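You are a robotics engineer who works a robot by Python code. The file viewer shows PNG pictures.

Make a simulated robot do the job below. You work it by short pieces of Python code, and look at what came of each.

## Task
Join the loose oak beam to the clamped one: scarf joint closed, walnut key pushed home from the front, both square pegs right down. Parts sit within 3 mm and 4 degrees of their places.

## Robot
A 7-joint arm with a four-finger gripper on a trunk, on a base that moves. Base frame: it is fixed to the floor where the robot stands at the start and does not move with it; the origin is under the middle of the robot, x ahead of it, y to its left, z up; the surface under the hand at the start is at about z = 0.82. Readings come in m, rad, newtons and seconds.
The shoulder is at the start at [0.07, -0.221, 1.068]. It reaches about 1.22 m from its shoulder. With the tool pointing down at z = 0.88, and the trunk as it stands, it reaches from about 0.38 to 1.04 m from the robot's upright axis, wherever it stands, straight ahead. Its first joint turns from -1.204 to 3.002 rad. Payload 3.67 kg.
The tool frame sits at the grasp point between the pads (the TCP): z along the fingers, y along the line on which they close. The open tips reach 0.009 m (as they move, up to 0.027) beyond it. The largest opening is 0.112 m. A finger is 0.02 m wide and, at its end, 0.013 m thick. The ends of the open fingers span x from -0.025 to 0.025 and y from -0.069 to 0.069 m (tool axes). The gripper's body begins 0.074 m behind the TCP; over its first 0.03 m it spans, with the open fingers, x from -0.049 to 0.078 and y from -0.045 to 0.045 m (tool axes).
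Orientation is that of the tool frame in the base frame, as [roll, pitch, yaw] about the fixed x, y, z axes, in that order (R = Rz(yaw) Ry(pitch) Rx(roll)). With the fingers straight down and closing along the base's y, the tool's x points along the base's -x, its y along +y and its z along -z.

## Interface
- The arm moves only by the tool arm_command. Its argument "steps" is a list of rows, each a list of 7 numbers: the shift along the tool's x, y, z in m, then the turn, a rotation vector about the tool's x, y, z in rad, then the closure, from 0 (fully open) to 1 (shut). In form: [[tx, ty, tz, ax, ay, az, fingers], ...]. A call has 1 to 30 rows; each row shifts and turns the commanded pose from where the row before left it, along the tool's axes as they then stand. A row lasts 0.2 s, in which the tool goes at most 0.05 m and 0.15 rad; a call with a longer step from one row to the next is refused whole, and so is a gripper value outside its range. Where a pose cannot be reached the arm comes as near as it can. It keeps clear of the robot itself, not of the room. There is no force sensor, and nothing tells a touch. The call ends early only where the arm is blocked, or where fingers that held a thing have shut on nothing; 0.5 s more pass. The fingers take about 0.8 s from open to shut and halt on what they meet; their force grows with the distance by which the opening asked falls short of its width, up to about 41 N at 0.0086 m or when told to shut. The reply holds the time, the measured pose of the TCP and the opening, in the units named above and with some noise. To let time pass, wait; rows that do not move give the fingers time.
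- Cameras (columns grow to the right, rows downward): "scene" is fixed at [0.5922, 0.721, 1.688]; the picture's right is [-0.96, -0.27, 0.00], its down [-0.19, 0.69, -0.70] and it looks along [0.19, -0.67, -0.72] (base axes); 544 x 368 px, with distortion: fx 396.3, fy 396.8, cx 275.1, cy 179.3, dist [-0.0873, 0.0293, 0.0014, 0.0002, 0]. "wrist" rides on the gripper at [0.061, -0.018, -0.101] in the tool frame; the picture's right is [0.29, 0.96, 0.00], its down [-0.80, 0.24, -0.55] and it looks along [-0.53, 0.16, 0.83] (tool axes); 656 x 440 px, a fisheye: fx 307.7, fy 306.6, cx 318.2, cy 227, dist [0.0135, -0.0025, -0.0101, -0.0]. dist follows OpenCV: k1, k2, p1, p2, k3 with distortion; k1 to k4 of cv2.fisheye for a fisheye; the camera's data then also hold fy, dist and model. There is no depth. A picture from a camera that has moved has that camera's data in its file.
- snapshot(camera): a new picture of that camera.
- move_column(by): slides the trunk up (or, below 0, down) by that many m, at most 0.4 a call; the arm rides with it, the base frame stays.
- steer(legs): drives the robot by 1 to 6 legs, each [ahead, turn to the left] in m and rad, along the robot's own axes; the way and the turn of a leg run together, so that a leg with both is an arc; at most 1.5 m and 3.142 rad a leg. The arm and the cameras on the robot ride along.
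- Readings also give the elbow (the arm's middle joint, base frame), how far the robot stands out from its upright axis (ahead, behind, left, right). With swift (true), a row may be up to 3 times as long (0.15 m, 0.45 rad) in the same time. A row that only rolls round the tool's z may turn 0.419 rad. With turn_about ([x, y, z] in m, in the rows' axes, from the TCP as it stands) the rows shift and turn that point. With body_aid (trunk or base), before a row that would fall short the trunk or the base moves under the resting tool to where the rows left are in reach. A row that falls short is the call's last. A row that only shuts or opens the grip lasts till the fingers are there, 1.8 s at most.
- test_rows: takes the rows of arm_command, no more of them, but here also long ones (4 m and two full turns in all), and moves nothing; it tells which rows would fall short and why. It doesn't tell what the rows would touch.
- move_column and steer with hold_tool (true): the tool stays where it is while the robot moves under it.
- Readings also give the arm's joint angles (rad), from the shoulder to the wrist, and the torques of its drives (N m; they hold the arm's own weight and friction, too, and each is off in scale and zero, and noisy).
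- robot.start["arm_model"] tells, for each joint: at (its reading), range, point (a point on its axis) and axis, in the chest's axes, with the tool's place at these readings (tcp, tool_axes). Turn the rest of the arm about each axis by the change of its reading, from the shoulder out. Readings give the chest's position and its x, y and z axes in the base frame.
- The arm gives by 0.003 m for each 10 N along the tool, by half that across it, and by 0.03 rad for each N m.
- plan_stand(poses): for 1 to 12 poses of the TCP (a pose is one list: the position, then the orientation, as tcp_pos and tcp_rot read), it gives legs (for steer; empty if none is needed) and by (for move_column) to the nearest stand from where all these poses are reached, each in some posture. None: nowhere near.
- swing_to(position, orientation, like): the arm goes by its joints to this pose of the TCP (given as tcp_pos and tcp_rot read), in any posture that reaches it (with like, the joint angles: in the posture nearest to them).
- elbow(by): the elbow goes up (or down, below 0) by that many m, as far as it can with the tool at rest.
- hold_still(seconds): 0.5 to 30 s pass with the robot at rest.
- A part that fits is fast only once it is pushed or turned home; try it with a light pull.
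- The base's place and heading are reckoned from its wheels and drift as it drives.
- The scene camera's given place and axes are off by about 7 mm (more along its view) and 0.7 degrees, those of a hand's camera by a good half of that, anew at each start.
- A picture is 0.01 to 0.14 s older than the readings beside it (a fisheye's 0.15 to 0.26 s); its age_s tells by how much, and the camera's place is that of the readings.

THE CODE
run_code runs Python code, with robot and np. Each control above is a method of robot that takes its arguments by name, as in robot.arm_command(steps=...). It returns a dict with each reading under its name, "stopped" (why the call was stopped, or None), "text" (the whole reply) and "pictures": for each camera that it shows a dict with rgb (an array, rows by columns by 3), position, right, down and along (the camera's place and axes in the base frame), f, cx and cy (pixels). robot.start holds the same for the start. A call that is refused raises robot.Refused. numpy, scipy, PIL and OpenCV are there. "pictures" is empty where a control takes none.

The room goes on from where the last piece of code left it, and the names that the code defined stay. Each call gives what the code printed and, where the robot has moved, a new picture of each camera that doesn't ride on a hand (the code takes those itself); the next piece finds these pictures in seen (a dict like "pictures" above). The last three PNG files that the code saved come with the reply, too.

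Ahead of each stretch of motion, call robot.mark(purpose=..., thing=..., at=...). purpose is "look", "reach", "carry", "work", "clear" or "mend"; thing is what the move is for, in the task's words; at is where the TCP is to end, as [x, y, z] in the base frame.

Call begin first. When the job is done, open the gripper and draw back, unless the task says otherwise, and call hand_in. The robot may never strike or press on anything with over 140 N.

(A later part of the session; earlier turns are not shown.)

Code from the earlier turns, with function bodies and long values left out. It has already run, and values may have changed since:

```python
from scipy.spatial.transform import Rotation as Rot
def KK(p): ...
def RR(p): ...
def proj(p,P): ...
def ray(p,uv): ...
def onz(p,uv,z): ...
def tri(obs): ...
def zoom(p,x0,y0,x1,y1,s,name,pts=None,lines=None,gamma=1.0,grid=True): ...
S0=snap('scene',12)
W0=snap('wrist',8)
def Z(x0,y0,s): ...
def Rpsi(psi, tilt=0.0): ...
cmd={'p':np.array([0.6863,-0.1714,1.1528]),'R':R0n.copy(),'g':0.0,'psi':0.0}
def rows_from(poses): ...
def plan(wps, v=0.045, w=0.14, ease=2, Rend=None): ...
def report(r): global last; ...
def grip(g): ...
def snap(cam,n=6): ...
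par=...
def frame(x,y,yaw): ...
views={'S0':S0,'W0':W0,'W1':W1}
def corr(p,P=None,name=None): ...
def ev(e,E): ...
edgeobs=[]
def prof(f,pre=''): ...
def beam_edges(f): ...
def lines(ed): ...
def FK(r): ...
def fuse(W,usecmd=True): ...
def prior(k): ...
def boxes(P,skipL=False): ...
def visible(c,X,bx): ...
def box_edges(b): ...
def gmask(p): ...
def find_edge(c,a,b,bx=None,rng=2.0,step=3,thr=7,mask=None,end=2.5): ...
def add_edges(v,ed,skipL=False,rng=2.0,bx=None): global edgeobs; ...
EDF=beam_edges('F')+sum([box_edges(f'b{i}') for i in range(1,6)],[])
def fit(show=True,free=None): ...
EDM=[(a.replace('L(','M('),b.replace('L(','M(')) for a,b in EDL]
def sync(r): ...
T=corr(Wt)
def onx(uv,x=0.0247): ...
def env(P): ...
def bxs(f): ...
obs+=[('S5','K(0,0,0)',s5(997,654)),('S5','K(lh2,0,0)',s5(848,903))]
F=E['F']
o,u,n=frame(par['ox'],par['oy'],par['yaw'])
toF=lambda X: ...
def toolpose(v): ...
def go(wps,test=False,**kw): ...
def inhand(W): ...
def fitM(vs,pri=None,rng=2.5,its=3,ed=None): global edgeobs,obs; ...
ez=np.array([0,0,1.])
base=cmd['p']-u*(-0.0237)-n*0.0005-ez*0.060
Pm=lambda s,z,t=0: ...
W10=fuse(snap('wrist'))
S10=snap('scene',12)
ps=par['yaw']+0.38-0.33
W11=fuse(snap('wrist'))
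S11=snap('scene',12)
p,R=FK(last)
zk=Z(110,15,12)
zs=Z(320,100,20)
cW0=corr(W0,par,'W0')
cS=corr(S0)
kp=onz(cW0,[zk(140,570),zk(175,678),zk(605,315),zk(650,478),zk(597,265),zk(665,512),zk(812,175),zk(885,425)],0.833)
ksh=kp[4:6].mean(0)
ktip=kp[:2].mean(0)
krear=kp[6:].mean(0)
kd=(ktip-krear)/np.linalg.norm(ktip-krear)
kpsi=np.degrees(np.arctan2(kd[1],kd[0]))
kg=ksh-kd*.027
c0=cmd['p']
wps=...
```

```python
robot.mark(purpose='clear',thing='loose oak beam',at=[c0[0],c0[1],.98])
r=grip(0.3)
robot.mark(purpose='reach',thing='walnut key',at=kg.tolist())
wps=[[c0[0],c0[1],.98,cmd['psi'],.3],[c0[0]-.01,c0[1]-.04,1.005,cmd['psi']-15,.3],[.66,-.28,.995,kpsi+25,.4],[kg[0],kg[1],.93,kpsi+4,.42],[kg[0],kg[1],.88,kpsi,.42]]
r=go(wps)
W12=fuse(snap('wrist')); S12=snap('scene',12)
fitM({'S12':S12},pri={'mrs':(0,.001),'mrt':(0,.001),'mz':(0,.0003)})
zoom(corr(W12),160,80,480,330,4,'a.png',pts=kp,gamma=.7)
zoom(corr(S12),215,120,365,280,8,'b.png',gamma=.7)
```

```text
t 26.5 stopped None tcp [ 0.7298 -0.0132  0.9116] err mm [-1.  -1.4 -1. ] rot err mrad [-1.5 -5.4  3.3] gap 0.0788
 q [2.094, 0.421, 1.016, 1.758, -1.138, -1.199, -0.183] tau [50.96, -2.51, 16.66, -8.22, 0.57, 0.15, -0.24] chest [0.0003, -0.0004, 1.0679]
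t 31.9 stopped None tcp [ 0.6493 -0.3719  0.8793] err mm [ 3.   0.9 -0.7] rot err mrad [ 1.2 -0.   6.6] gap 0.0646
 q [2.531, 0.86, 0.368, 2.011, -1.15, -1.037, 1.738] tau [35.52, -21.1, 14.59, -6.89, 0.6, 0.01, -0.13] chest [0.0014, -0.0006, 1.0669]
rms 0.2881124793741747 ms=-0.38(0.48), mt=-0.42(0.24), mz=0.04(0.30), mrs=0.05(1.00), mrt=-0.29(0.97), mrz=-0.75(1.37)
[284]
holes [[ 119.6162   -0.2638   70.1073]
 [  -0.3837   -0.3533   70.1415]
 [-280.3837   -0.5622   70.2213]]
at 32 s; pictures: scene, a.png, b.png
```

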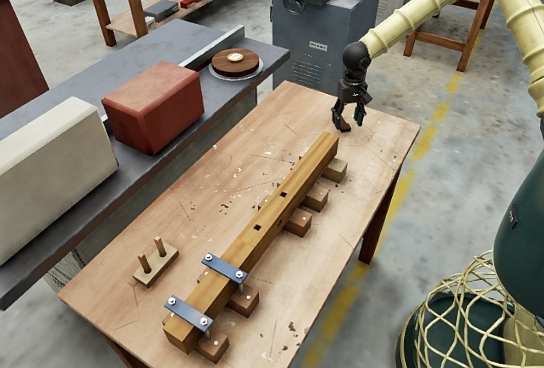

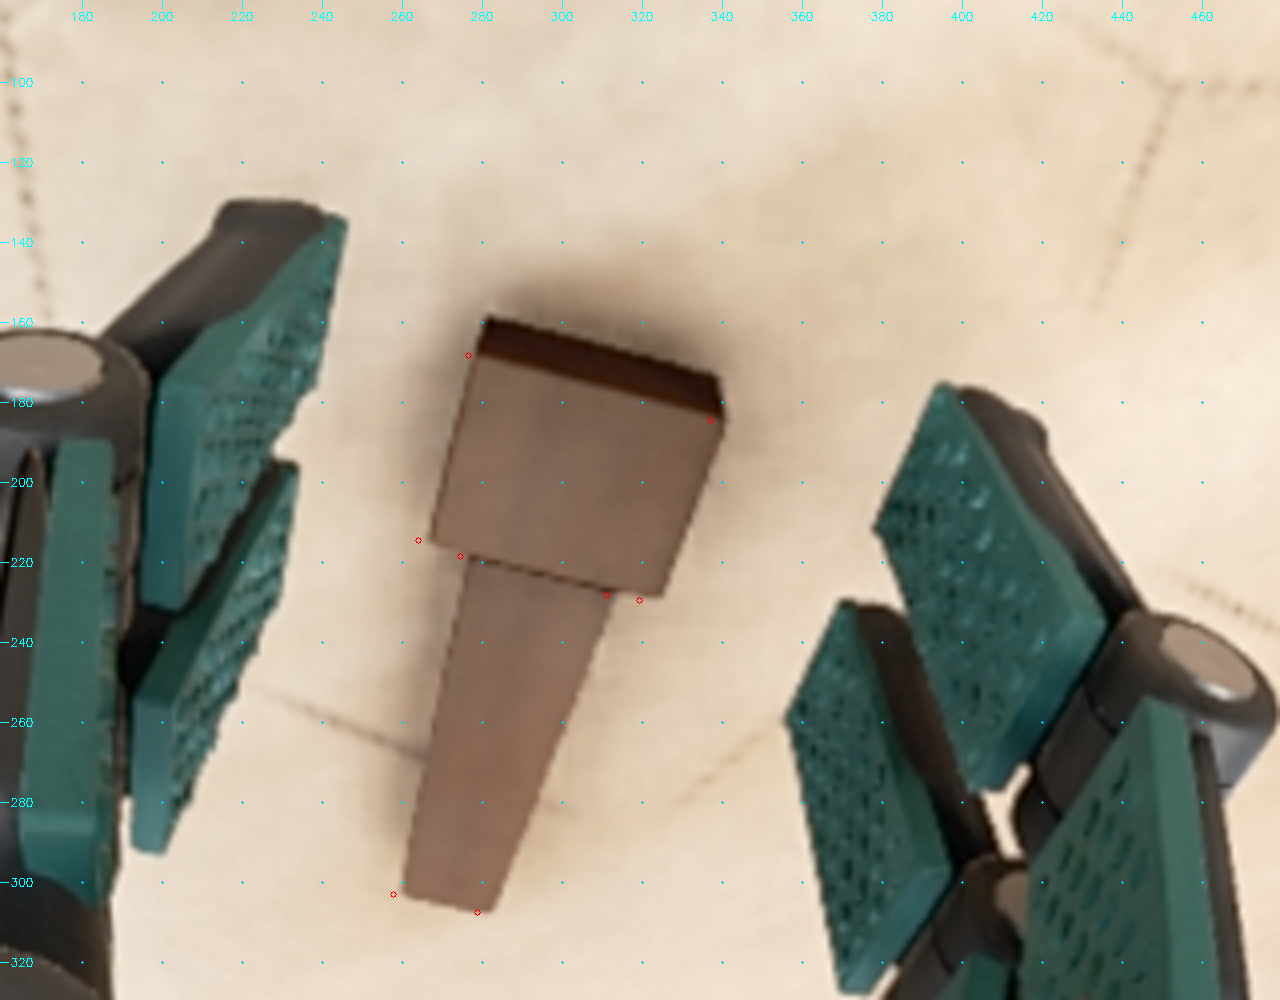

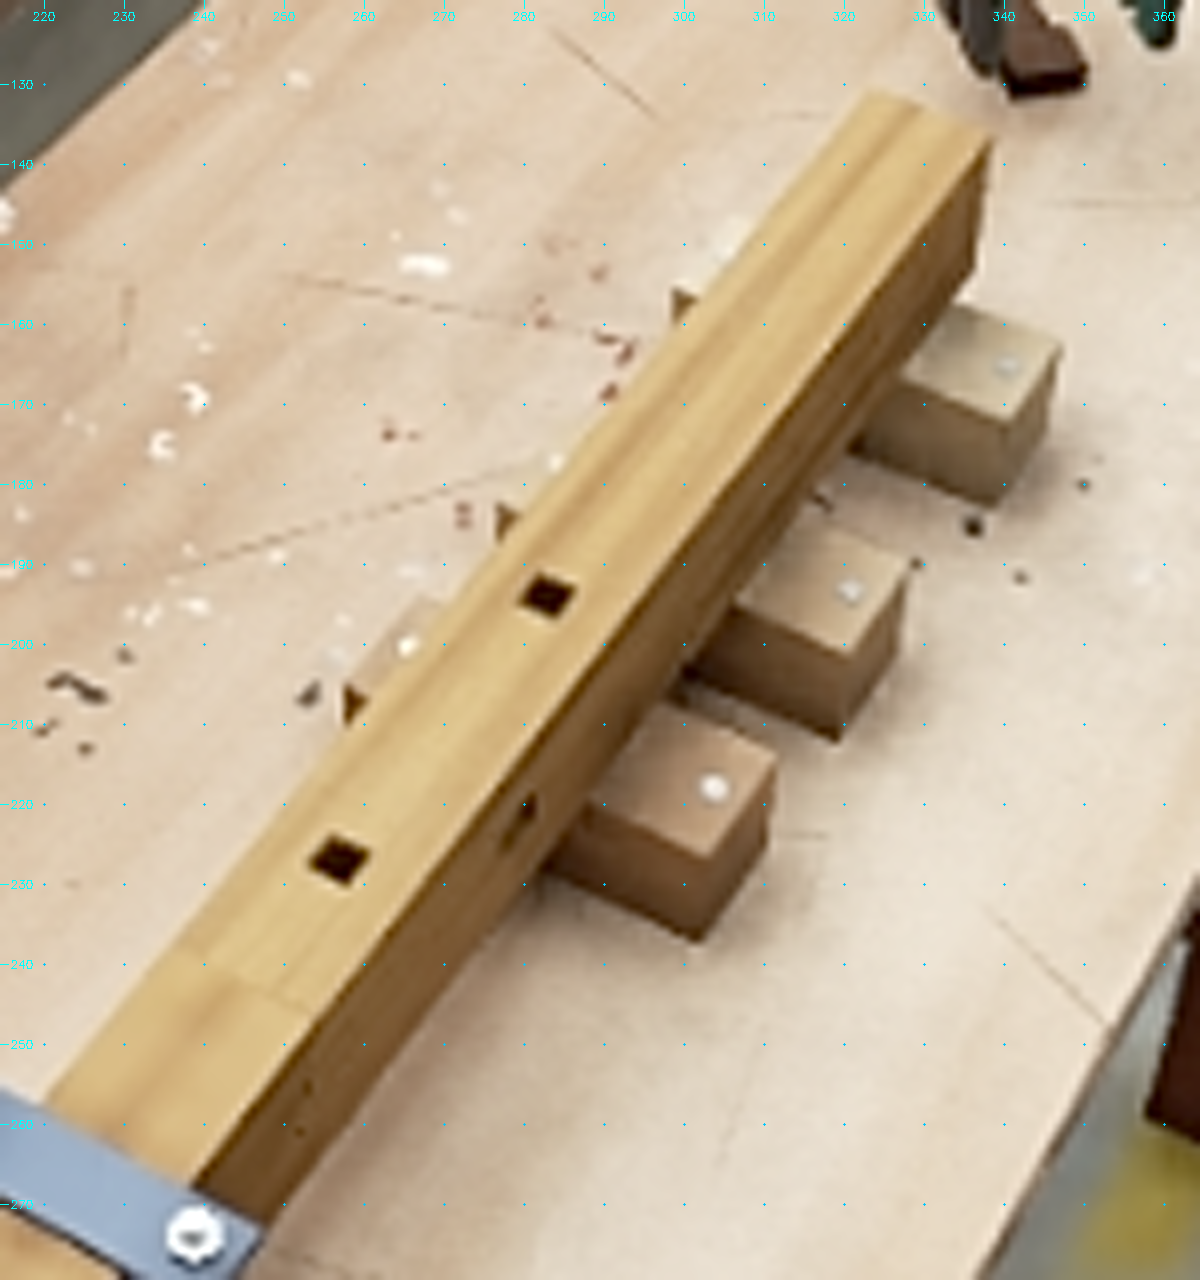

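```python
z12=Z(160,80,4); c12=corr(W12)
q=[z12(*x) for x in[(401,895),(492,913),(468,558),(616,594),(430,543),(661,598),(476,354),(727,419)]]
qb=[z12(487,316),z12(718,377)]
bot=onz(c12,qb,par['zt']);print('bottom',bot,np.linalg.norm(bot[0]-bot[1]))
for h in(.012,.013,.014,.015): print(h,onz(c12,q[6:],par['zt']+h)-bot)
kq=np.vstack([onz(c12,q[:4],par['zt']+.013),onz(c12,q[4:],par['zt']+.013)])
ksh=kq[4:6].mean(0);ktip=kq[:2].mean(0);krear=kq[6:].mean(0);kd=(ktip-krear)/np.linalg.norm(ktip-krear);kpsi=np.degrees(np.arctan2(kd[1],kd[0]))
kl=np.array([-kd[1],kd[0],0]);print(kpsi,ksh,np.c_[(kq-ksh)@kd,(kq-ksh)@kl]*1e3)
print('in tool',(kq-W12['tp'])@W12['tR'], W12['tp']-cmd['p'],FK(last)[0]-cmd['p'])
print('tips',onx([z12(348,220),z12(940,383)]))
zoom(corr(W12),245,150,355,320,8,'a.png',gamma=.7)
```

```text
bottom [[ 0.6322 -0.3776  0.8185]
 [ 0.6614 -0.3614  0.8185]] 0.03337320669095863
0.012 [[ 0.0004 -0.0007  0.012 ]
 [ 0.0009 -0.0003  0.012 ]]
0.013 [[ 0.0002 -0.0003  0.013 ]
 [ 0.0005  0.      0.013 ]]
0.014 [[-0.      0.0001  0.014 ]
 [ 0.0001  0.0003  0.014 ]]
0.015 [[-0.0002  0.0005  0.015 ]
 [-0.0002  0.0006  0.015 ]]
-61.17983571142767 [ 0.6615 -0.3956  0.8315] [[ 73.6076  -8.3377]
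 [ 73.1886   8.1759]
 [  1.0534 -11.174 ]
 [  1.0295  10.5172]
 [  0.1269 -16.8835]
 [ -0.1269  16.8835]
 [-29.5529 -16.9954]
 [-29.7337  16.8335]]
in tool [[-0.1006 -0.0079  0.0478]
 [-0.1002  0.0087  0.0478]
 [-0.0281 -0.0107  0.0479]
 [-0.028   0.011   0.0479]
 [-0.0272 -0.0164  0.0479]
 [-0.0269  0.0173  0.0479]
 [ 0.0025 -0.0166  0.0479]
 [ 0.0027  0.0173  0.0479]] [ 0.0018  0.0006 -0.0006] [0.003  0.001  0.0001]
tips [[ 0.0247 -0.0325  0.0226]
 [ 0.0247  0.0328  0.023 ]]
at 32 s; pictures: a.png
```

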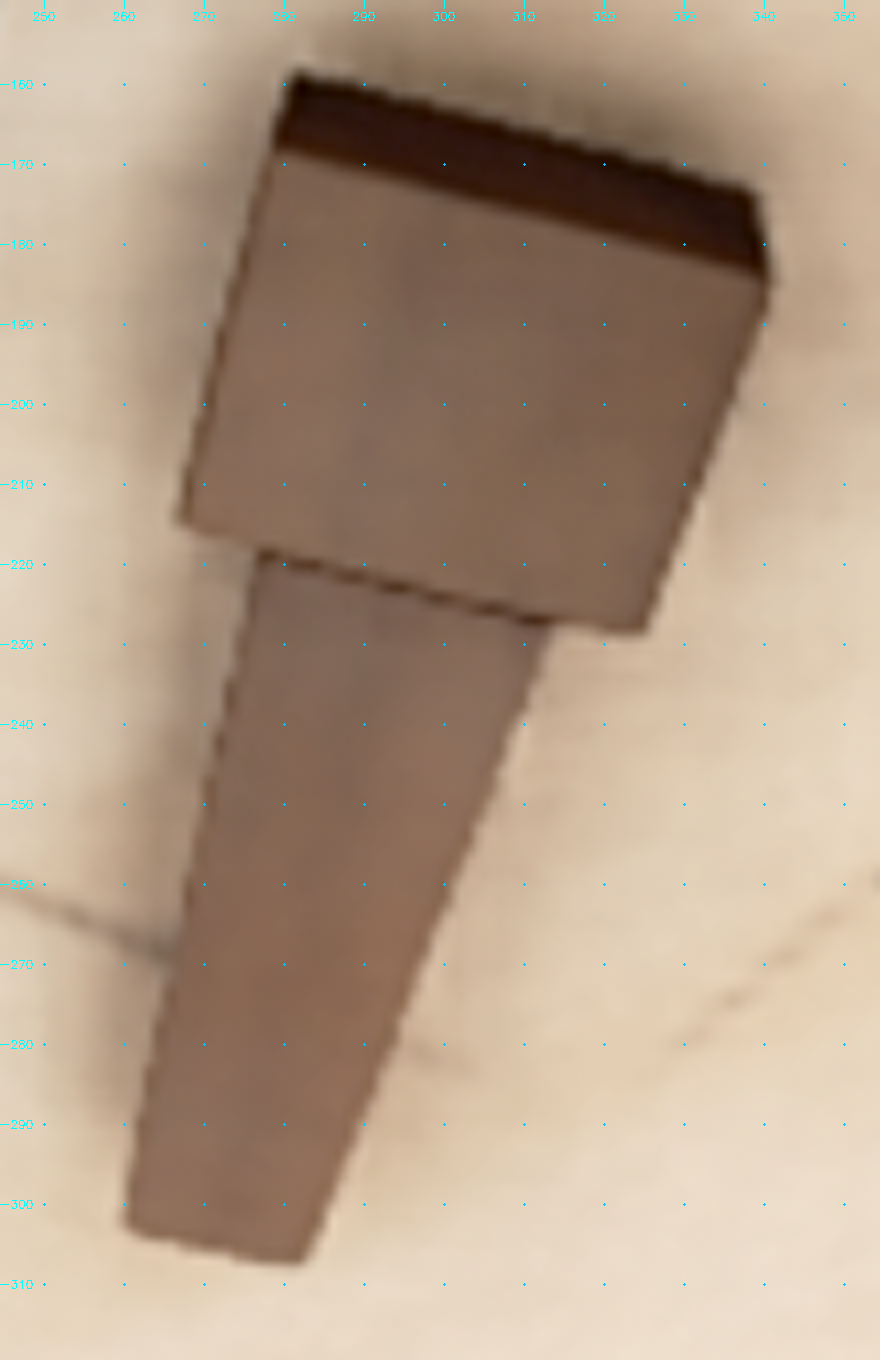

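```python
c0=cmd['p'].copy()+kl*0.0004+kd*0.0003
r=go([[c0[0],c0[1],.848,cmd['psi'],.52]],v=0.02,ease=1)
r=robot.arm_command(steps=[[0,0,0,0,0,0,1.]]*3); cmd['g']=1.; report(r)
W13=fuse(snap('wrist'))
zoom(corr(W13),180,100,460,400,4,'a.png',pts=kq,gamma=.6)
```

```text
t 32.9 stopped None tcp [ 0.6466 -0.3723  0.8476] err mm [-0.2  0.6 -0.4] rot err mrad [ 1.2 -0.   6.6] gap 0.0534
 q [2.484, 0.857, 0.36, 2.014, -1.185, -0.988, 1.756] tau [37.66, -20.32, 14.51, -5.47, 0.65, 0.06, -0.09] chest [-0.0001, -0.0011, 1.0667]
t 33.8 stopped None tcp [ 0.6477 -0.373   0.8469] err mm [ 0.9 -0.1 -1.1] rot err mrad [ 1.2 -0.   6.6] gap 0.0337
 q [2.482, 0.857, 0.358, 2.014, -1.187, -0.986, 1.756] tau [36.69, -20.83, 13.81, -5.89, 0.6, 0.23, -0.11] chest [-0.0001, -0.0011, 1.0667]
at 34 s; pictures: scene, a.png
```

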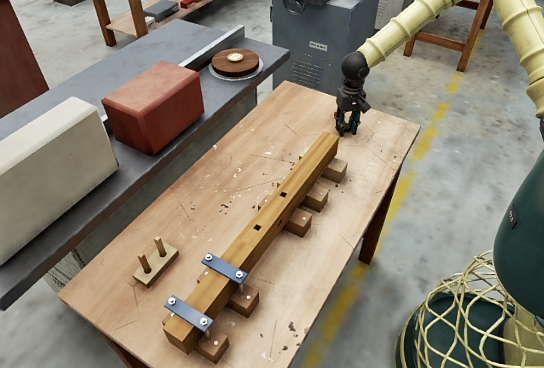

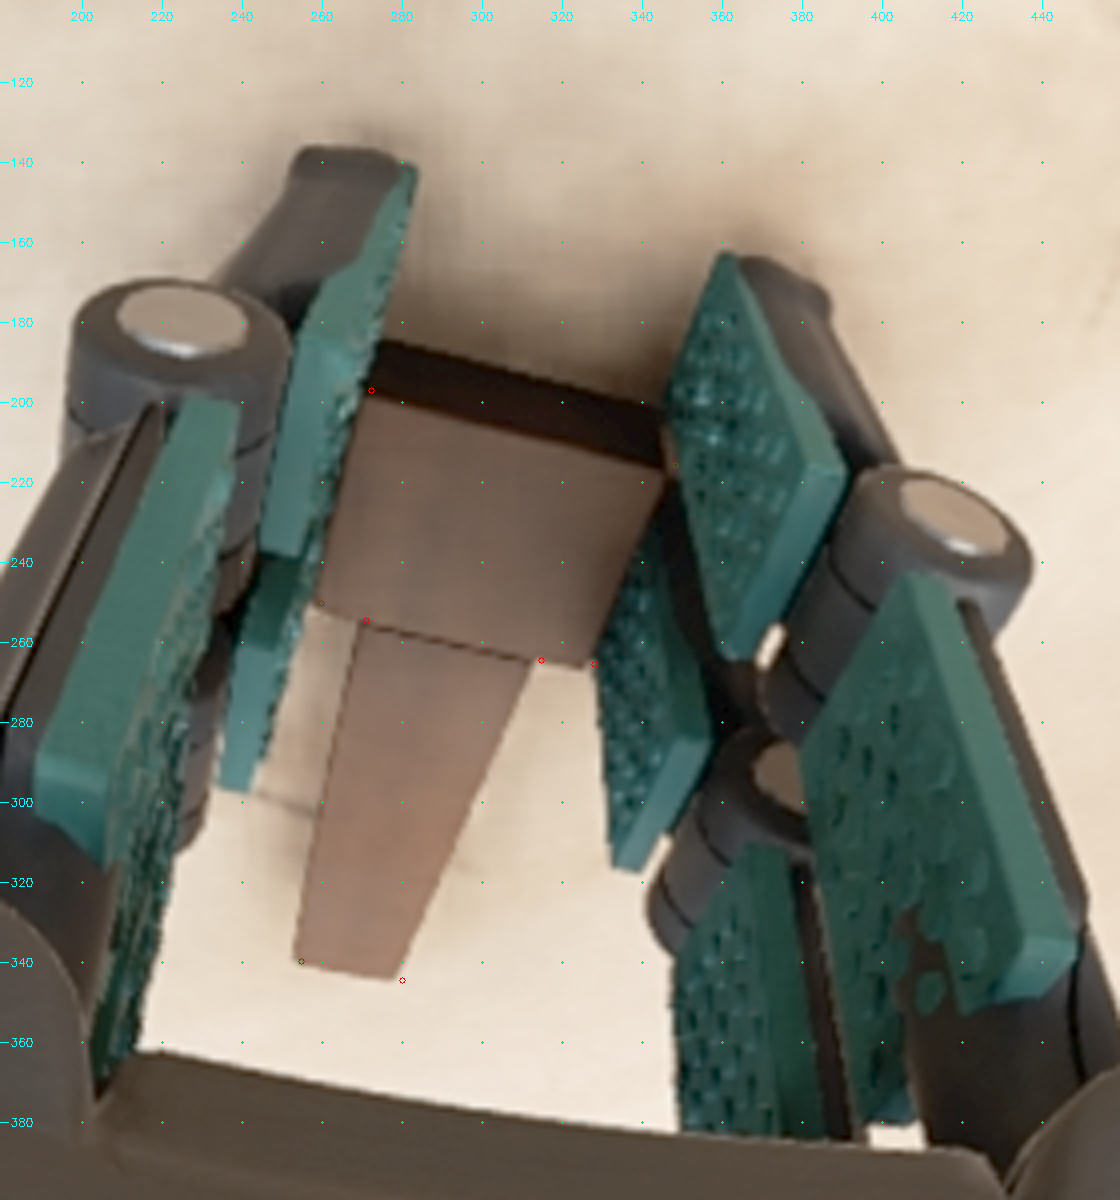

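```python
def Fp(s,t,z): p=F(s,t,0); return [p[0],p[1],z]
pk=par['yaw']-90; zk_=0.9255
c0=cmd['p'].copy()
robot.mark(purpose='carry',thing='walnut key',at=Fp(.060,-.137,zk_))
wps=[[c0[0],c0[1],.87,cmd['psi'],1],Fp(-.43,-.07,.92)+[cmd['psi']+8,1],Fp(-.32,-.155,.935)+[-42,1],Fp(-.02,-.16,.93)+[pk-3,1],Fp(.05,-.152,zk_)+[pk-.2,1],Fp(.060,-.137,zk_)+[pk-.2,1]]
go(wps,test=True,v=.04)
r=go(wps,v=.04,ease=3)
W14=fuse(snap('wrist')); S14=snap('scene',10)
zoom(corr(W14),0,0,656,440,2,'a.png',lines=lines(EDF+EDM),gamma=.7)
zoom(corr(W14),200,270,360,400,8,'b.png',gamma=.55)
zoom(corr(S14),250,170,360,280,10,'c.png',gamma=.6)
```

```text
19 every row is in reach
t 38.3 stopped None tcp [0.6364 0.1625 0.9247] err mm [-1.3 -1.2 -0.8] rot err mrad [-0.7  3.3  3.3] gap 0.0337
 q [2.225, 0.094, 0.99, 1.773, -0.93, -1.045, 1.571] tau [48.29, 6.14, 13.17, -9.01, 0.5, 0.15, -0.07] chest [-0.0003, 0.0004, 1.0673]
at 38 s; pictures: scene, a.png, b.png, c.png
```

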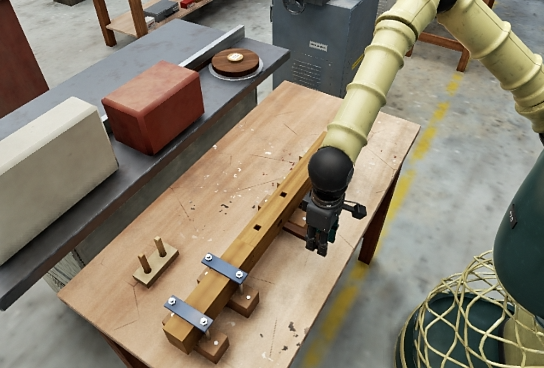

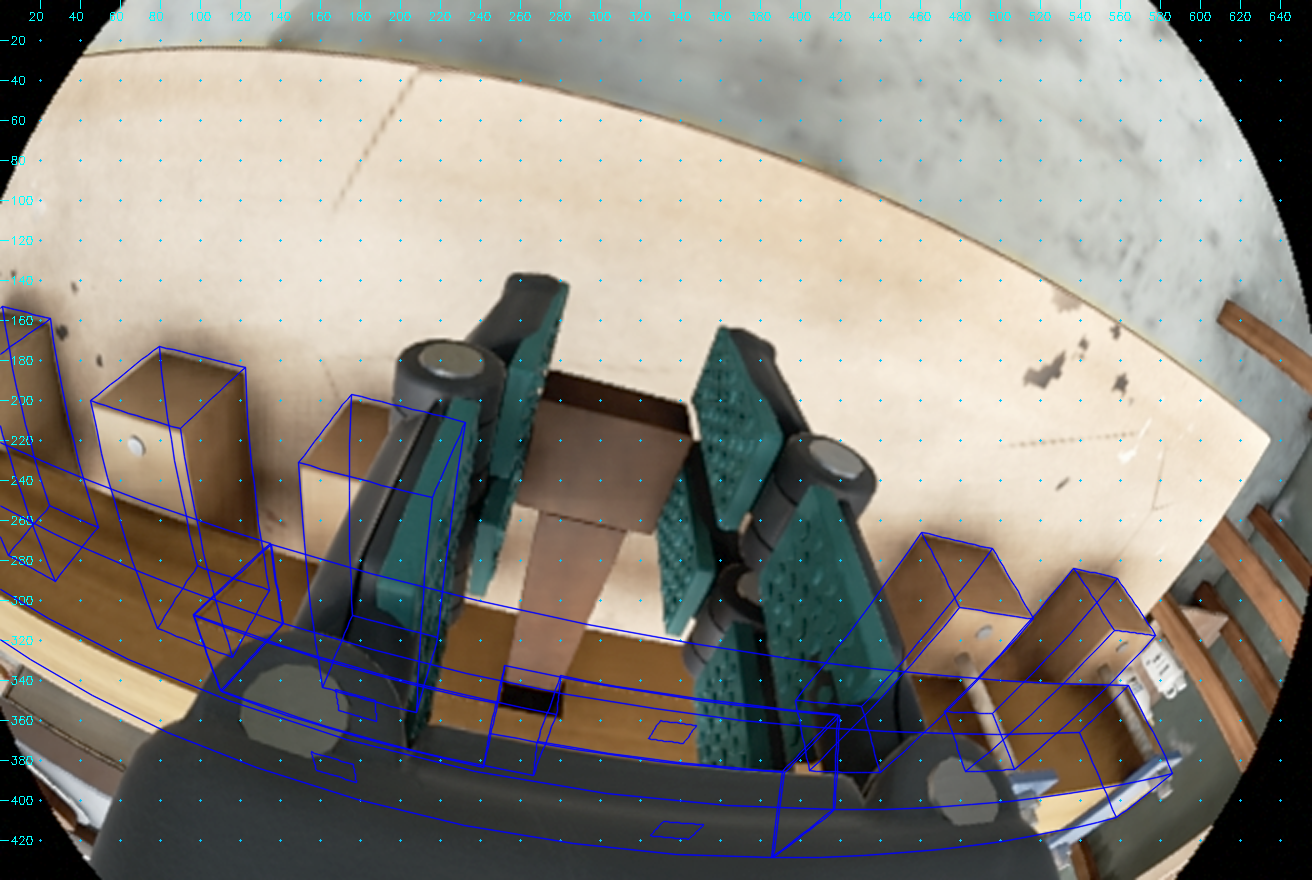

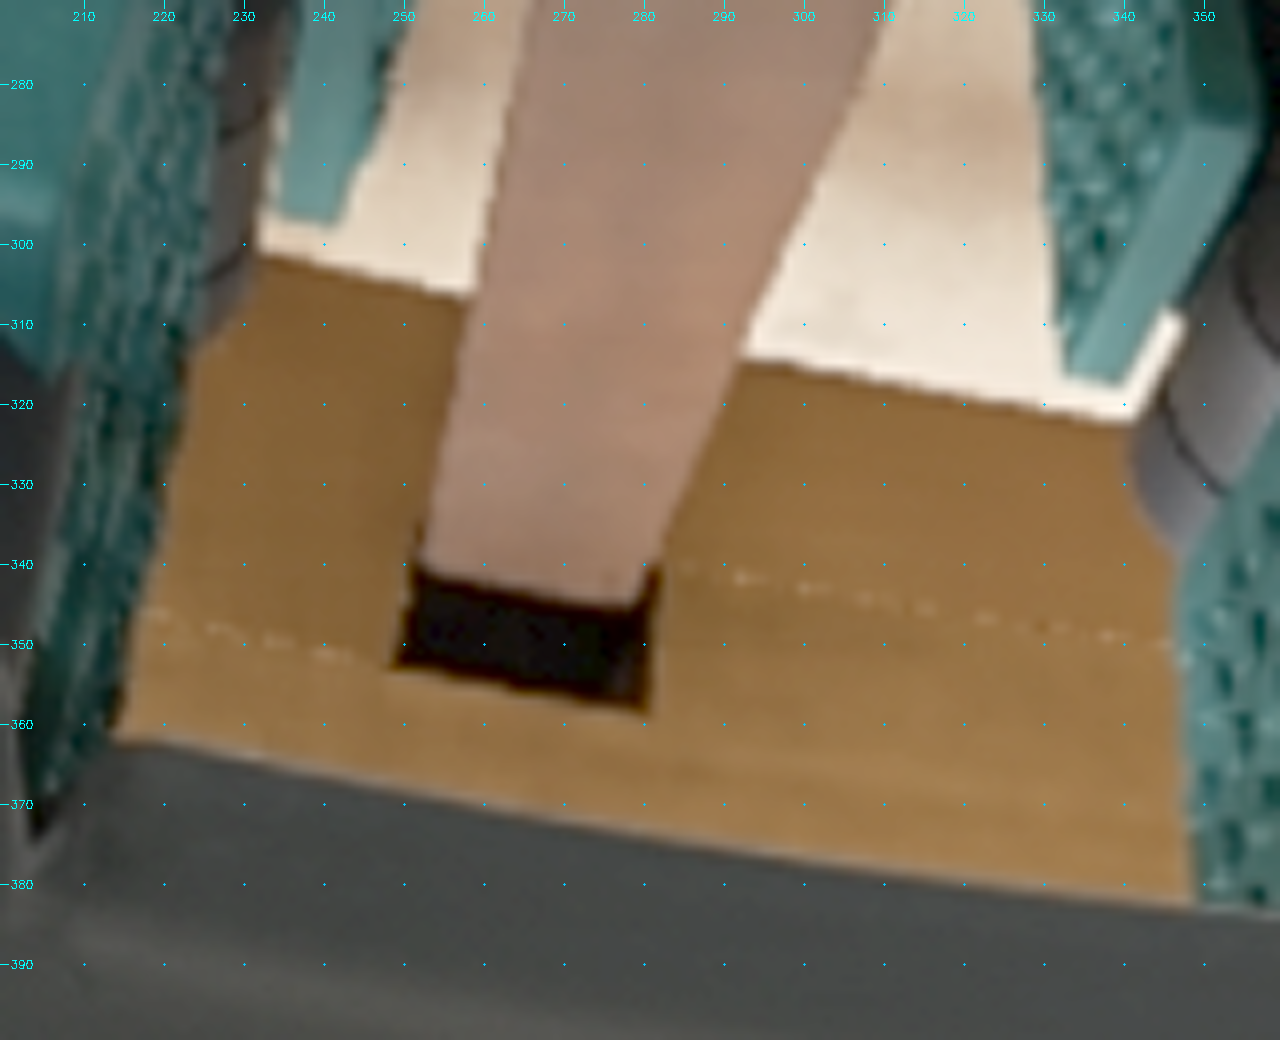

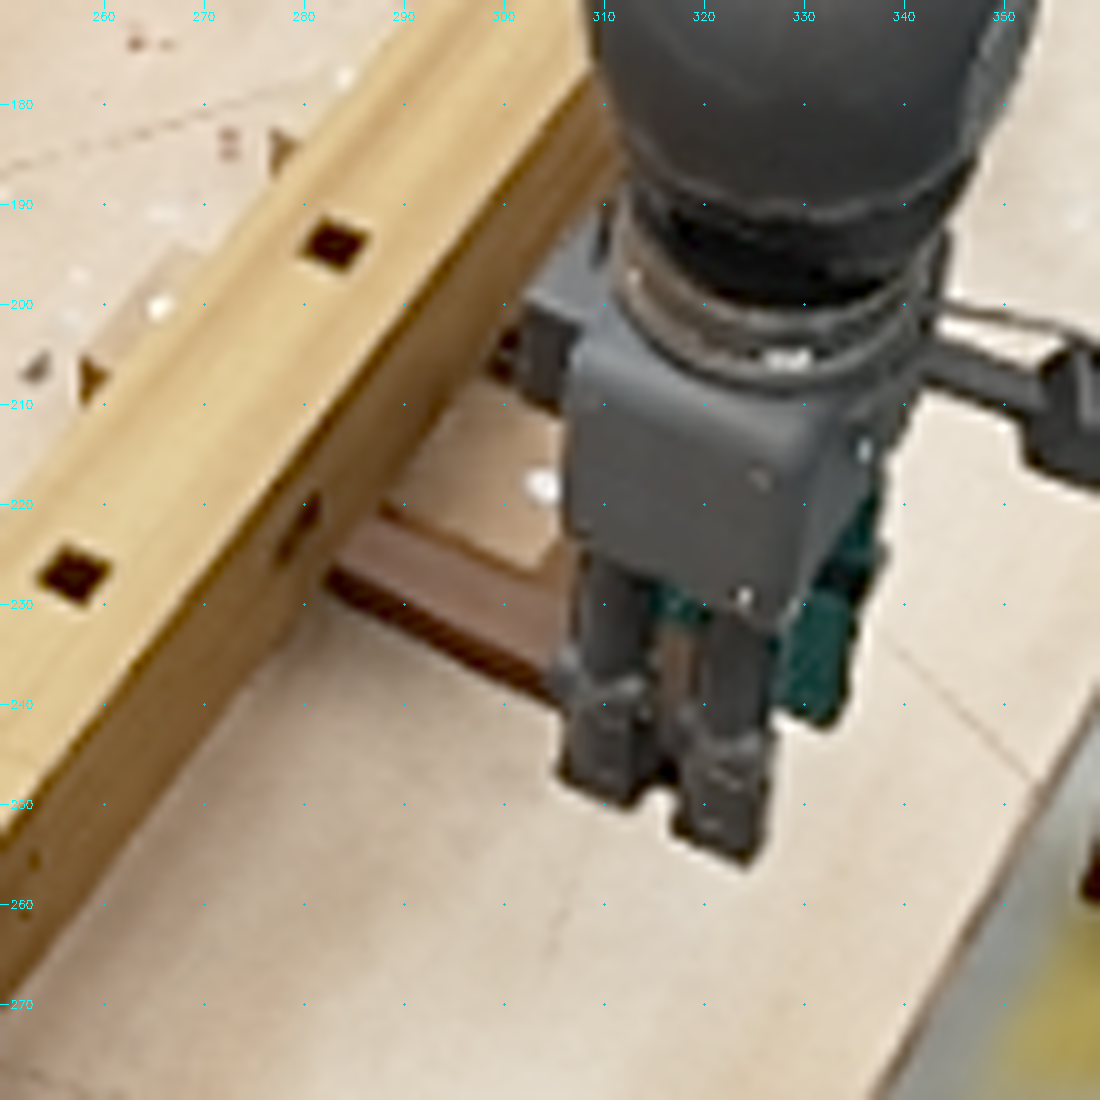

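```python
def fitview(v,p,ed,f='M',rng=2.5):
    global edgeobs,obs
    sv,so=edgeobs,obs; edgeobs=[];obs=[q for q in so if q[0]==v]; views[v]=p
    fr=[f'{v}n{i}' for i in range(6)]
    for k in fr: par.setdefault(k,0.)
    for it in range(3):
        nn=len(add_edges(v,ed,bx=bxs(f),rng=rng if it<2 else 1.5)); fit(it==2,free=fr)
    edgeobs,obs=sv,so; print(nn); return corr(p,par,v)
def prior(k):
    if k[:2]=='Sc': return [.007,.007,.012,.012,.012,.012][int(k[2])]
    if k[:2]=='Wc': return [.004,.004,.007,.007,.007,.007][int(k[2])]
    if k[0]=='W' and k[-2]=='n': return .001 if int(k[-1])<3 else .003
c14=fitview('W14',W14,EDF+EDM)
def ont(c,uv,t):
    d=ray(c,uv); return c['position']+d*((t-(c['position']-o)@n)/(d@n))[:,None]
zb=Z(200,270,8)
print('slot',toF(ont(c14,[zb(392,667),zb(649,713),zb(662,562)],-.0252))*1e3)
p,R=toolpose('W14');print('tool',toF(p)*1e3,Rot.from_matrix(R@Rpsi(pk).T).as_rotvec()*1e3,toF(cmd['p'])*1e3)
z13=Z(180,100,4)
kt=onz(T,[z13(293,959),z13(397,981)],.0163);print('key tip in tool (on table)',kt)
print('now',onz(T,[zb(421,570),zb(636,607)],.0163))
print('tip now',toF(p+kt@R.T)*1e3)
zc=Z(250,170,10)
print(toF(tri([(c14,zb(636,607)),(corr(S14),zc(327,562))])[0])*1e3, tri([(c14,zb(636,607)),(corr(S14),zc(327,562))])[1])
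def keylines(p,R,top=.0163,th=.0125,x0=-.0272,L=.0737,y0=0,dy=0):
    P=lambda x,y,z:p+R@np.array([x,y,z]);out=[]
    for z in(top,top+th):
        c=[P(x0,y0-.011,z),P(x0-L,y0+dy-.008,z),P(x0-L,y0+dy+.008,z),P(x0,y0+.011,z)];out+=[(c[i],c[(i+1)%4]) for i in range(4)]
    return out
sl=[F(.0485,-.025,.027),F(.0715,-.025,.027),F(.0715,-.025,.0433),F(.0485,-.025,.0433)];SL=[(sl[i],sl[(i+1)%4]) for i in range(4)]
zoom(corr(S14),265,205,320,250,24,'c.png',gamma=.6,lines=keylines(p,R)+SL)
zoom(c14,200,240,360,400,7,'b.png',gamma=.55,lines=keylines(p,R)+SL)
```

```text
rms 0.5709335722951177 W14n0=-1.65(0.22), W14n1=-0.72(0.35), W14n2=-0.96(0.09), W14n3=2.63(1.53), W14n4=5.56(0.64), W14n5=4.77(0.33)
340
slot [[ 48.9145 -25.2     43.592 ]
 [ 70.6932 -25.2     43.3342]
 [ 70.7006 -25.2     27.31  ]]
tool [[  58.0514 -138.4519   57.2847]] [ 7.7605  3.8699 -2.2098] [[  60.     -137.       57.5937]]
key tip in tool (on table) [[-0.1011 -0.0082  0.0163]
 [-0.1014  0.009   0.0163]]
now [[-0.1029 -0.0084  0.0163]
 [-0.102   0.0092  0.0163]]
tip now [[ 49.7804 -37.4532  40.346 ]
 [ 66.9093 -37.1252  40.4547]]
[[ 66.9828 -38.1675  41.4981]] [array([ 0.1, -0.1]), array([-0., -0.])]
at 38 s; pictures: c.png, b.png
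```

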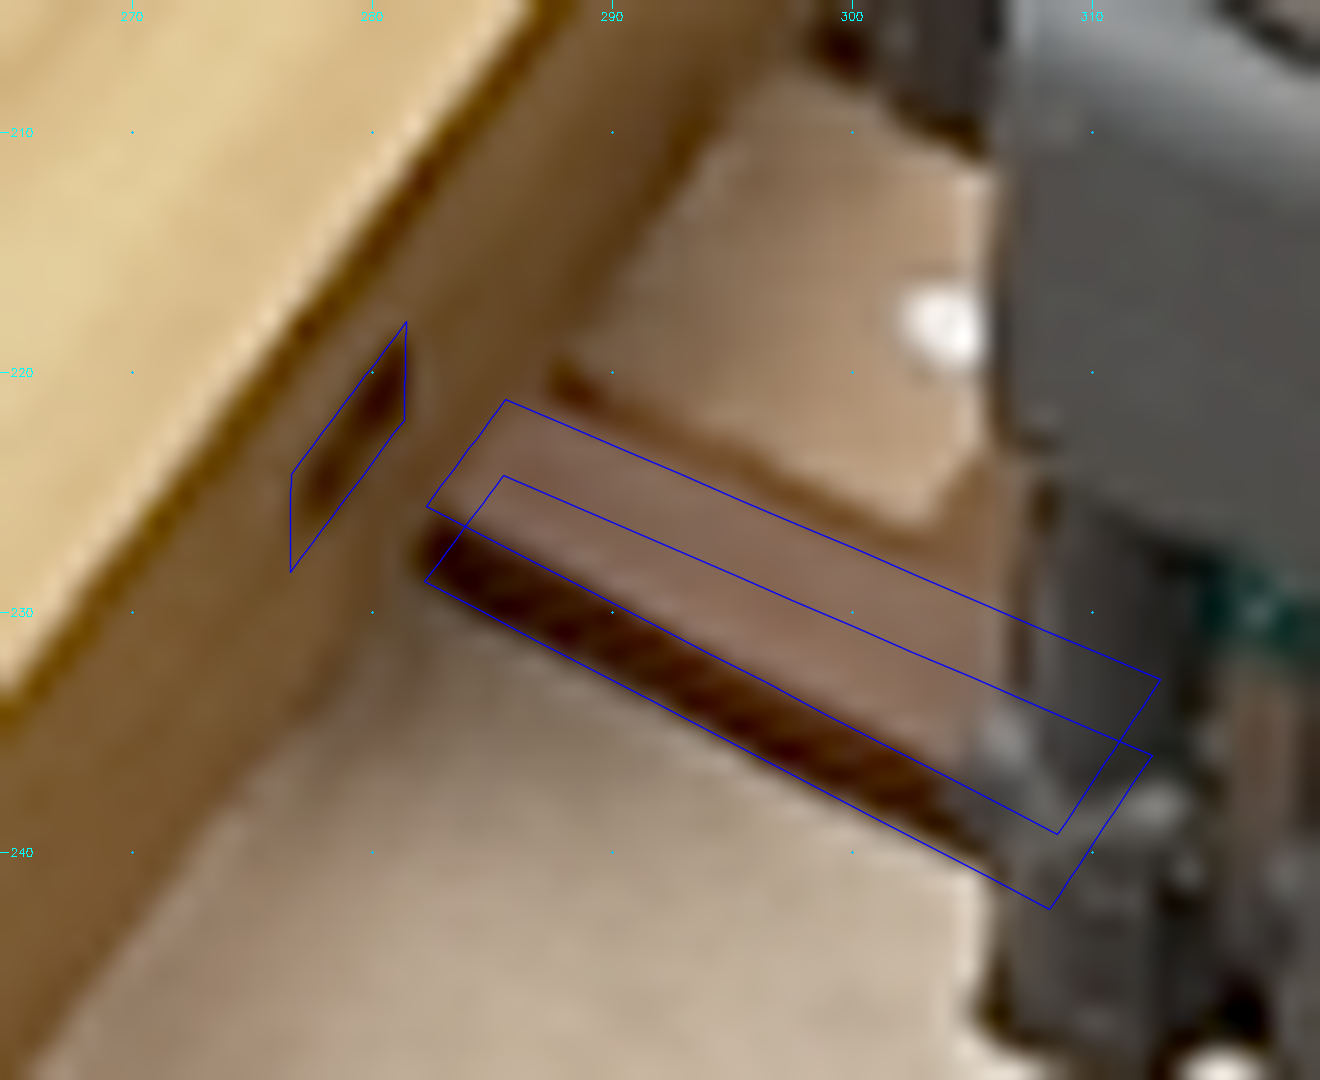

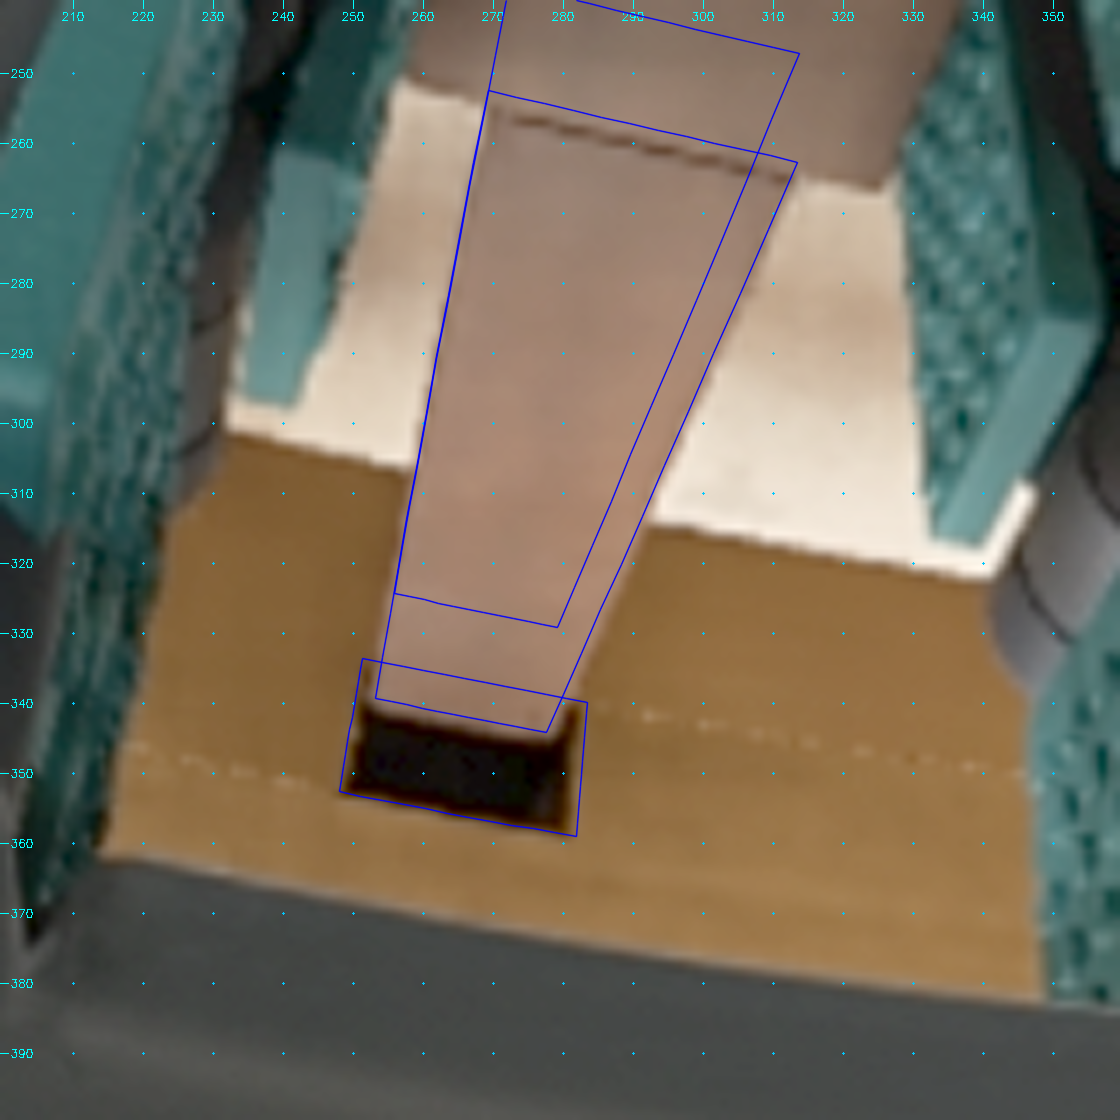

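```python
kb=cmd['p']+u*.0015+ez*.0004; kps=cmd['psi']
robot.mark(purpose='work',thing='walnut key',at=list(kb+n*.085))
r=go([list(kb+n*.007)+[kps,1],list(kb+n*.030)+[kps,1]],v=.008,ease=1)
W15=fuse(snap('wrist')); S15=snap('scene',10)
fitM({'S15':S15},pri={'mrs':(0,.001),'mrt':(0,.001),'mz':(0,.0003)})
c15=fitview('W15',W15,EDF+EDM)
p,R=toolpose('W15');print('tool',toF(p)*1e3,Rot.from_matrix(R@Rpsi(pk).T).as_rotvec()*1e3,toF(cmd['p'])*1e3)
zoom(c15,200,240,360,400,7,'b.png',gamma=.55)
zoom(corr(S15),250,170,360,280,10,'c.png',gamma=.6)
```

```text
t 39.8 stopped None tcp [0.6658 0.1573 0.9259] err mm [-1.2  0.2  0. ] rot err mrad [-0.7  3.3  3.3] gap 0.0337
 q [2.201, 0.101, 0.983, 1.714, -0.929, -1.072, 1.518] tau [49.69, 7.23, 15.07, -10.65, 0.65, 0.0, -0.07] chest [-0.0004, 0.0004, 1.0671]
rms 0.29591781955285146 ms=-0.38(0.51), mt=-0.01(0.95), mz=-0.00(0.30), mrs=0.01(1.00), mrt=-0.01(1.00), mrz=-4.20(4.90)
[174]
holes [[ 119.6141    0.8589   70.1227]
 [  -0.3848    0.3554   70.1234]
 [-280.3823   -0.8195   70.125 ]]
rms 0.6448781589758278 W15n0=-1.01(0.18), W15n1=-1.15(0.28), W15n2=0.39(0.07), W15n3=2.36(1.32), W15n4=4.18(0.53), W15n5=2.50(0.28)
399
tool [[  60.6503 -108.5878   56.7392]] [ 5.0923  4.218  -1.4411] [[  61.5    -107.       57.9937]]
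at 40 s; pictures: scene, b.png, c.png
```

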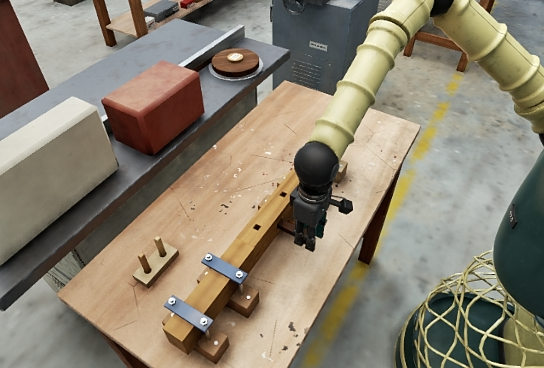

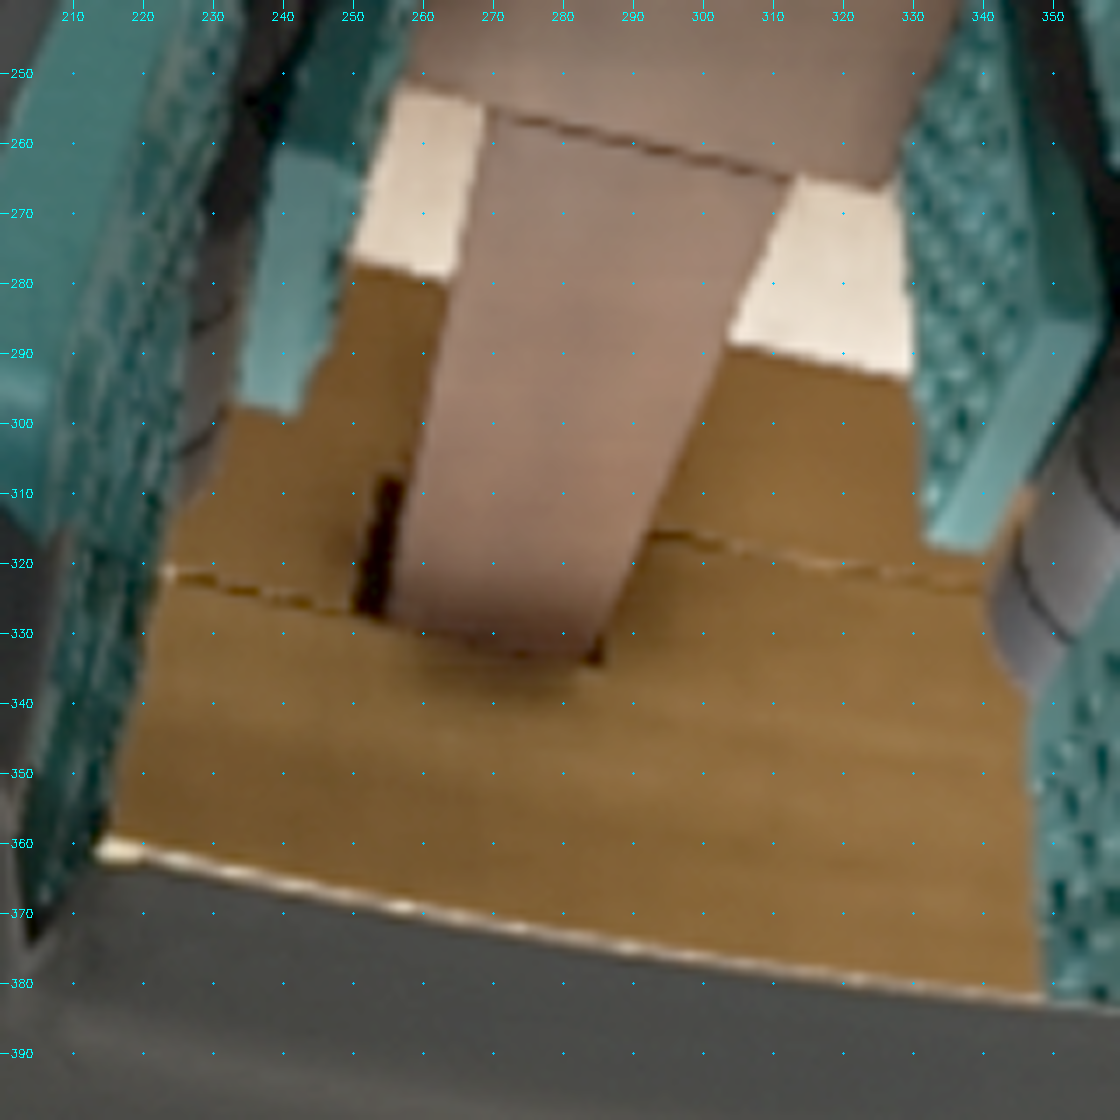

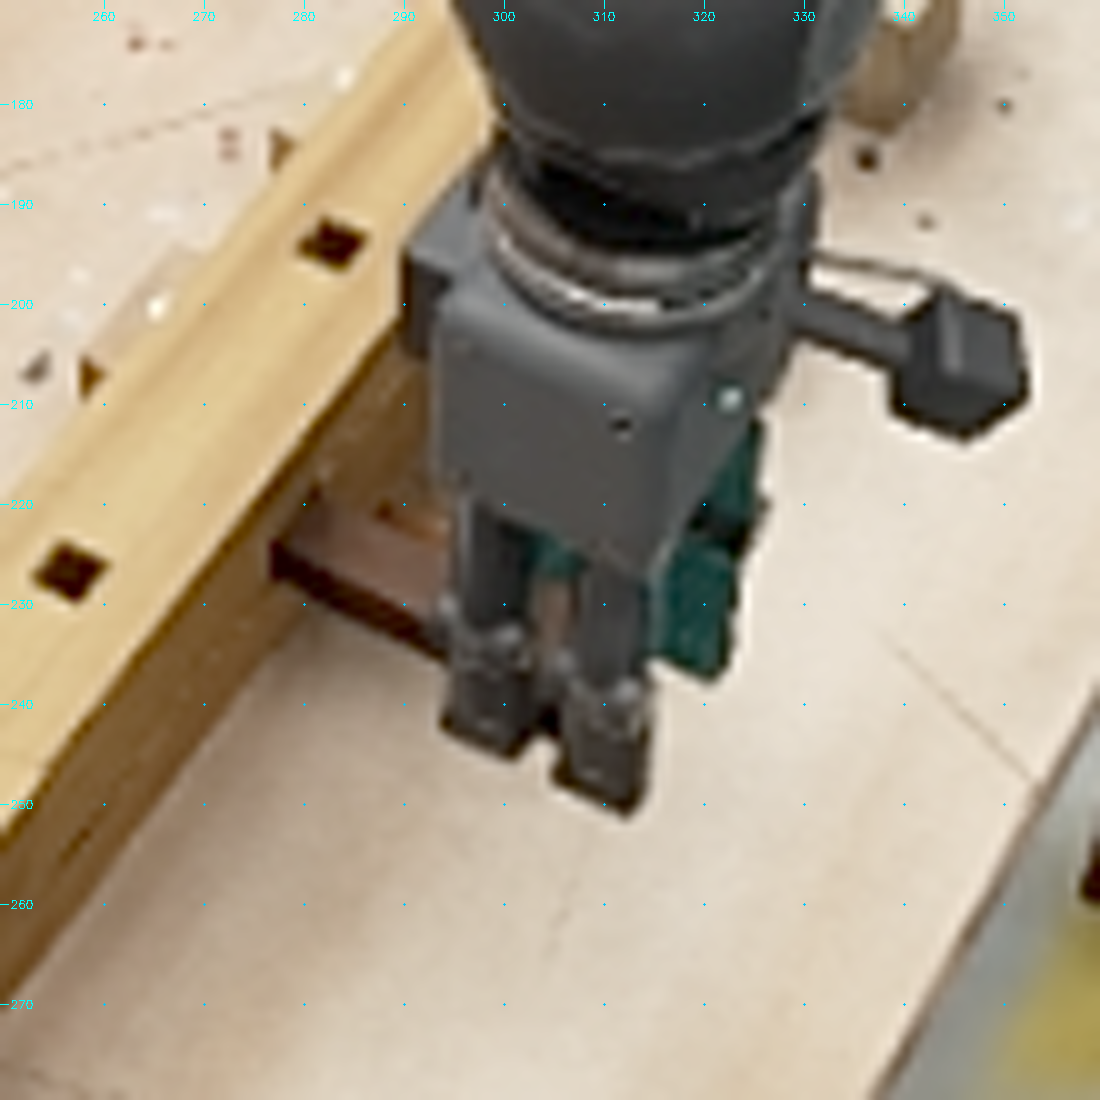

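```python
def holes(S):
    out=[]
    for s in(0,.12):
        c=proj(cS,F(s,0,.0702))[0]; x,y=int(round(c[0])),int(round(c[1]))
        im=(S['rgb'][y-5:y+6,x-6:x+7,0]/255.)**2.2; yy,xx=np.mgrid[y-5:y+6,x-6:x+7]
        m=(np.abs(xx-c[0])/7+np.abs(yy-c[1])/6)<1
        bg=np.percentile(im[m],65); w=np.clip(1-im/bg-.1,0,1)*m
        out.append(toF(onz(cS,[(w*xx).sum()/w.sum(),(w*yy).sum()/w.sum()],F(0,0,.0702)[2]))[0,:2]*1e3)
    return np.array(out).ravel()
for S in(S11,S12,S14,S15): print(holes(S))
zb7=Z(200,240,7)
print('slot',toF(ont(c15,[zb7(351,615),zb7(605,668),zb7(378,475)],-.0245))*1e3)
zoom(c15,200,240,360,400,7,'b.png',gamma=.55,lines=keylines(p,R)+SL)
zoom(c15,0,0,656,440,2,'a.png',gamma=.7)
zoom(corr(S15),265,205,320,250,24,'c.png',gamma=.6,lines=keylines(p,R)+SL)
for W in(W13,W14,W15):
    c=dict(T);c['rgb']=W['rgb'];c.pop('spl',None)
    for sg in(-1,1):
        uv,of=find_edge(c,np.array([-.031,sg*.011,.0163]),np.array([-.085,sg*.009,.0163]),thr=2,rng=3); P=onz(c,uv,.0163); k=np.polyfit(P[:,0],P[:,1],1); print(np.polyval(k,[-.028,-.1])*1e3,end=' ')
    uv,of=find_edge(c,np.array([.002,-.014,.0153]),np.array([.002,.014,.0153]),thr=2,rng=3); print(onz(c,uv,.0153)[:,0].mean()*1e3)
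```

```text
[ -0.2935  -0.3914 119.7268  -0.9689]
[ -0.1946  -0.0276 120.0379  -0.4776]
[ -0.1943  -0.0888 120.0571  -0.4705]
[ -0.2185   0.2346 119.7941   0.7776]
slot [[ 48.7004 -24.5     43.4891]
 [ 70.7975 -24.5     43.6746]
 [ 48.6997 -24.5     27.3049]]
[-10.9475  -9.2413] [11.4687  8.841 ] 1.9953001032000321
[-11.0753  -8.5047] [11.5782  8.7419] 1.8623305160732015
[-10.8946  -8.0068] [11.4168  8.7796] 1.8858193758327924
at 40 s; pictures: b.png, a.png, c.png
```

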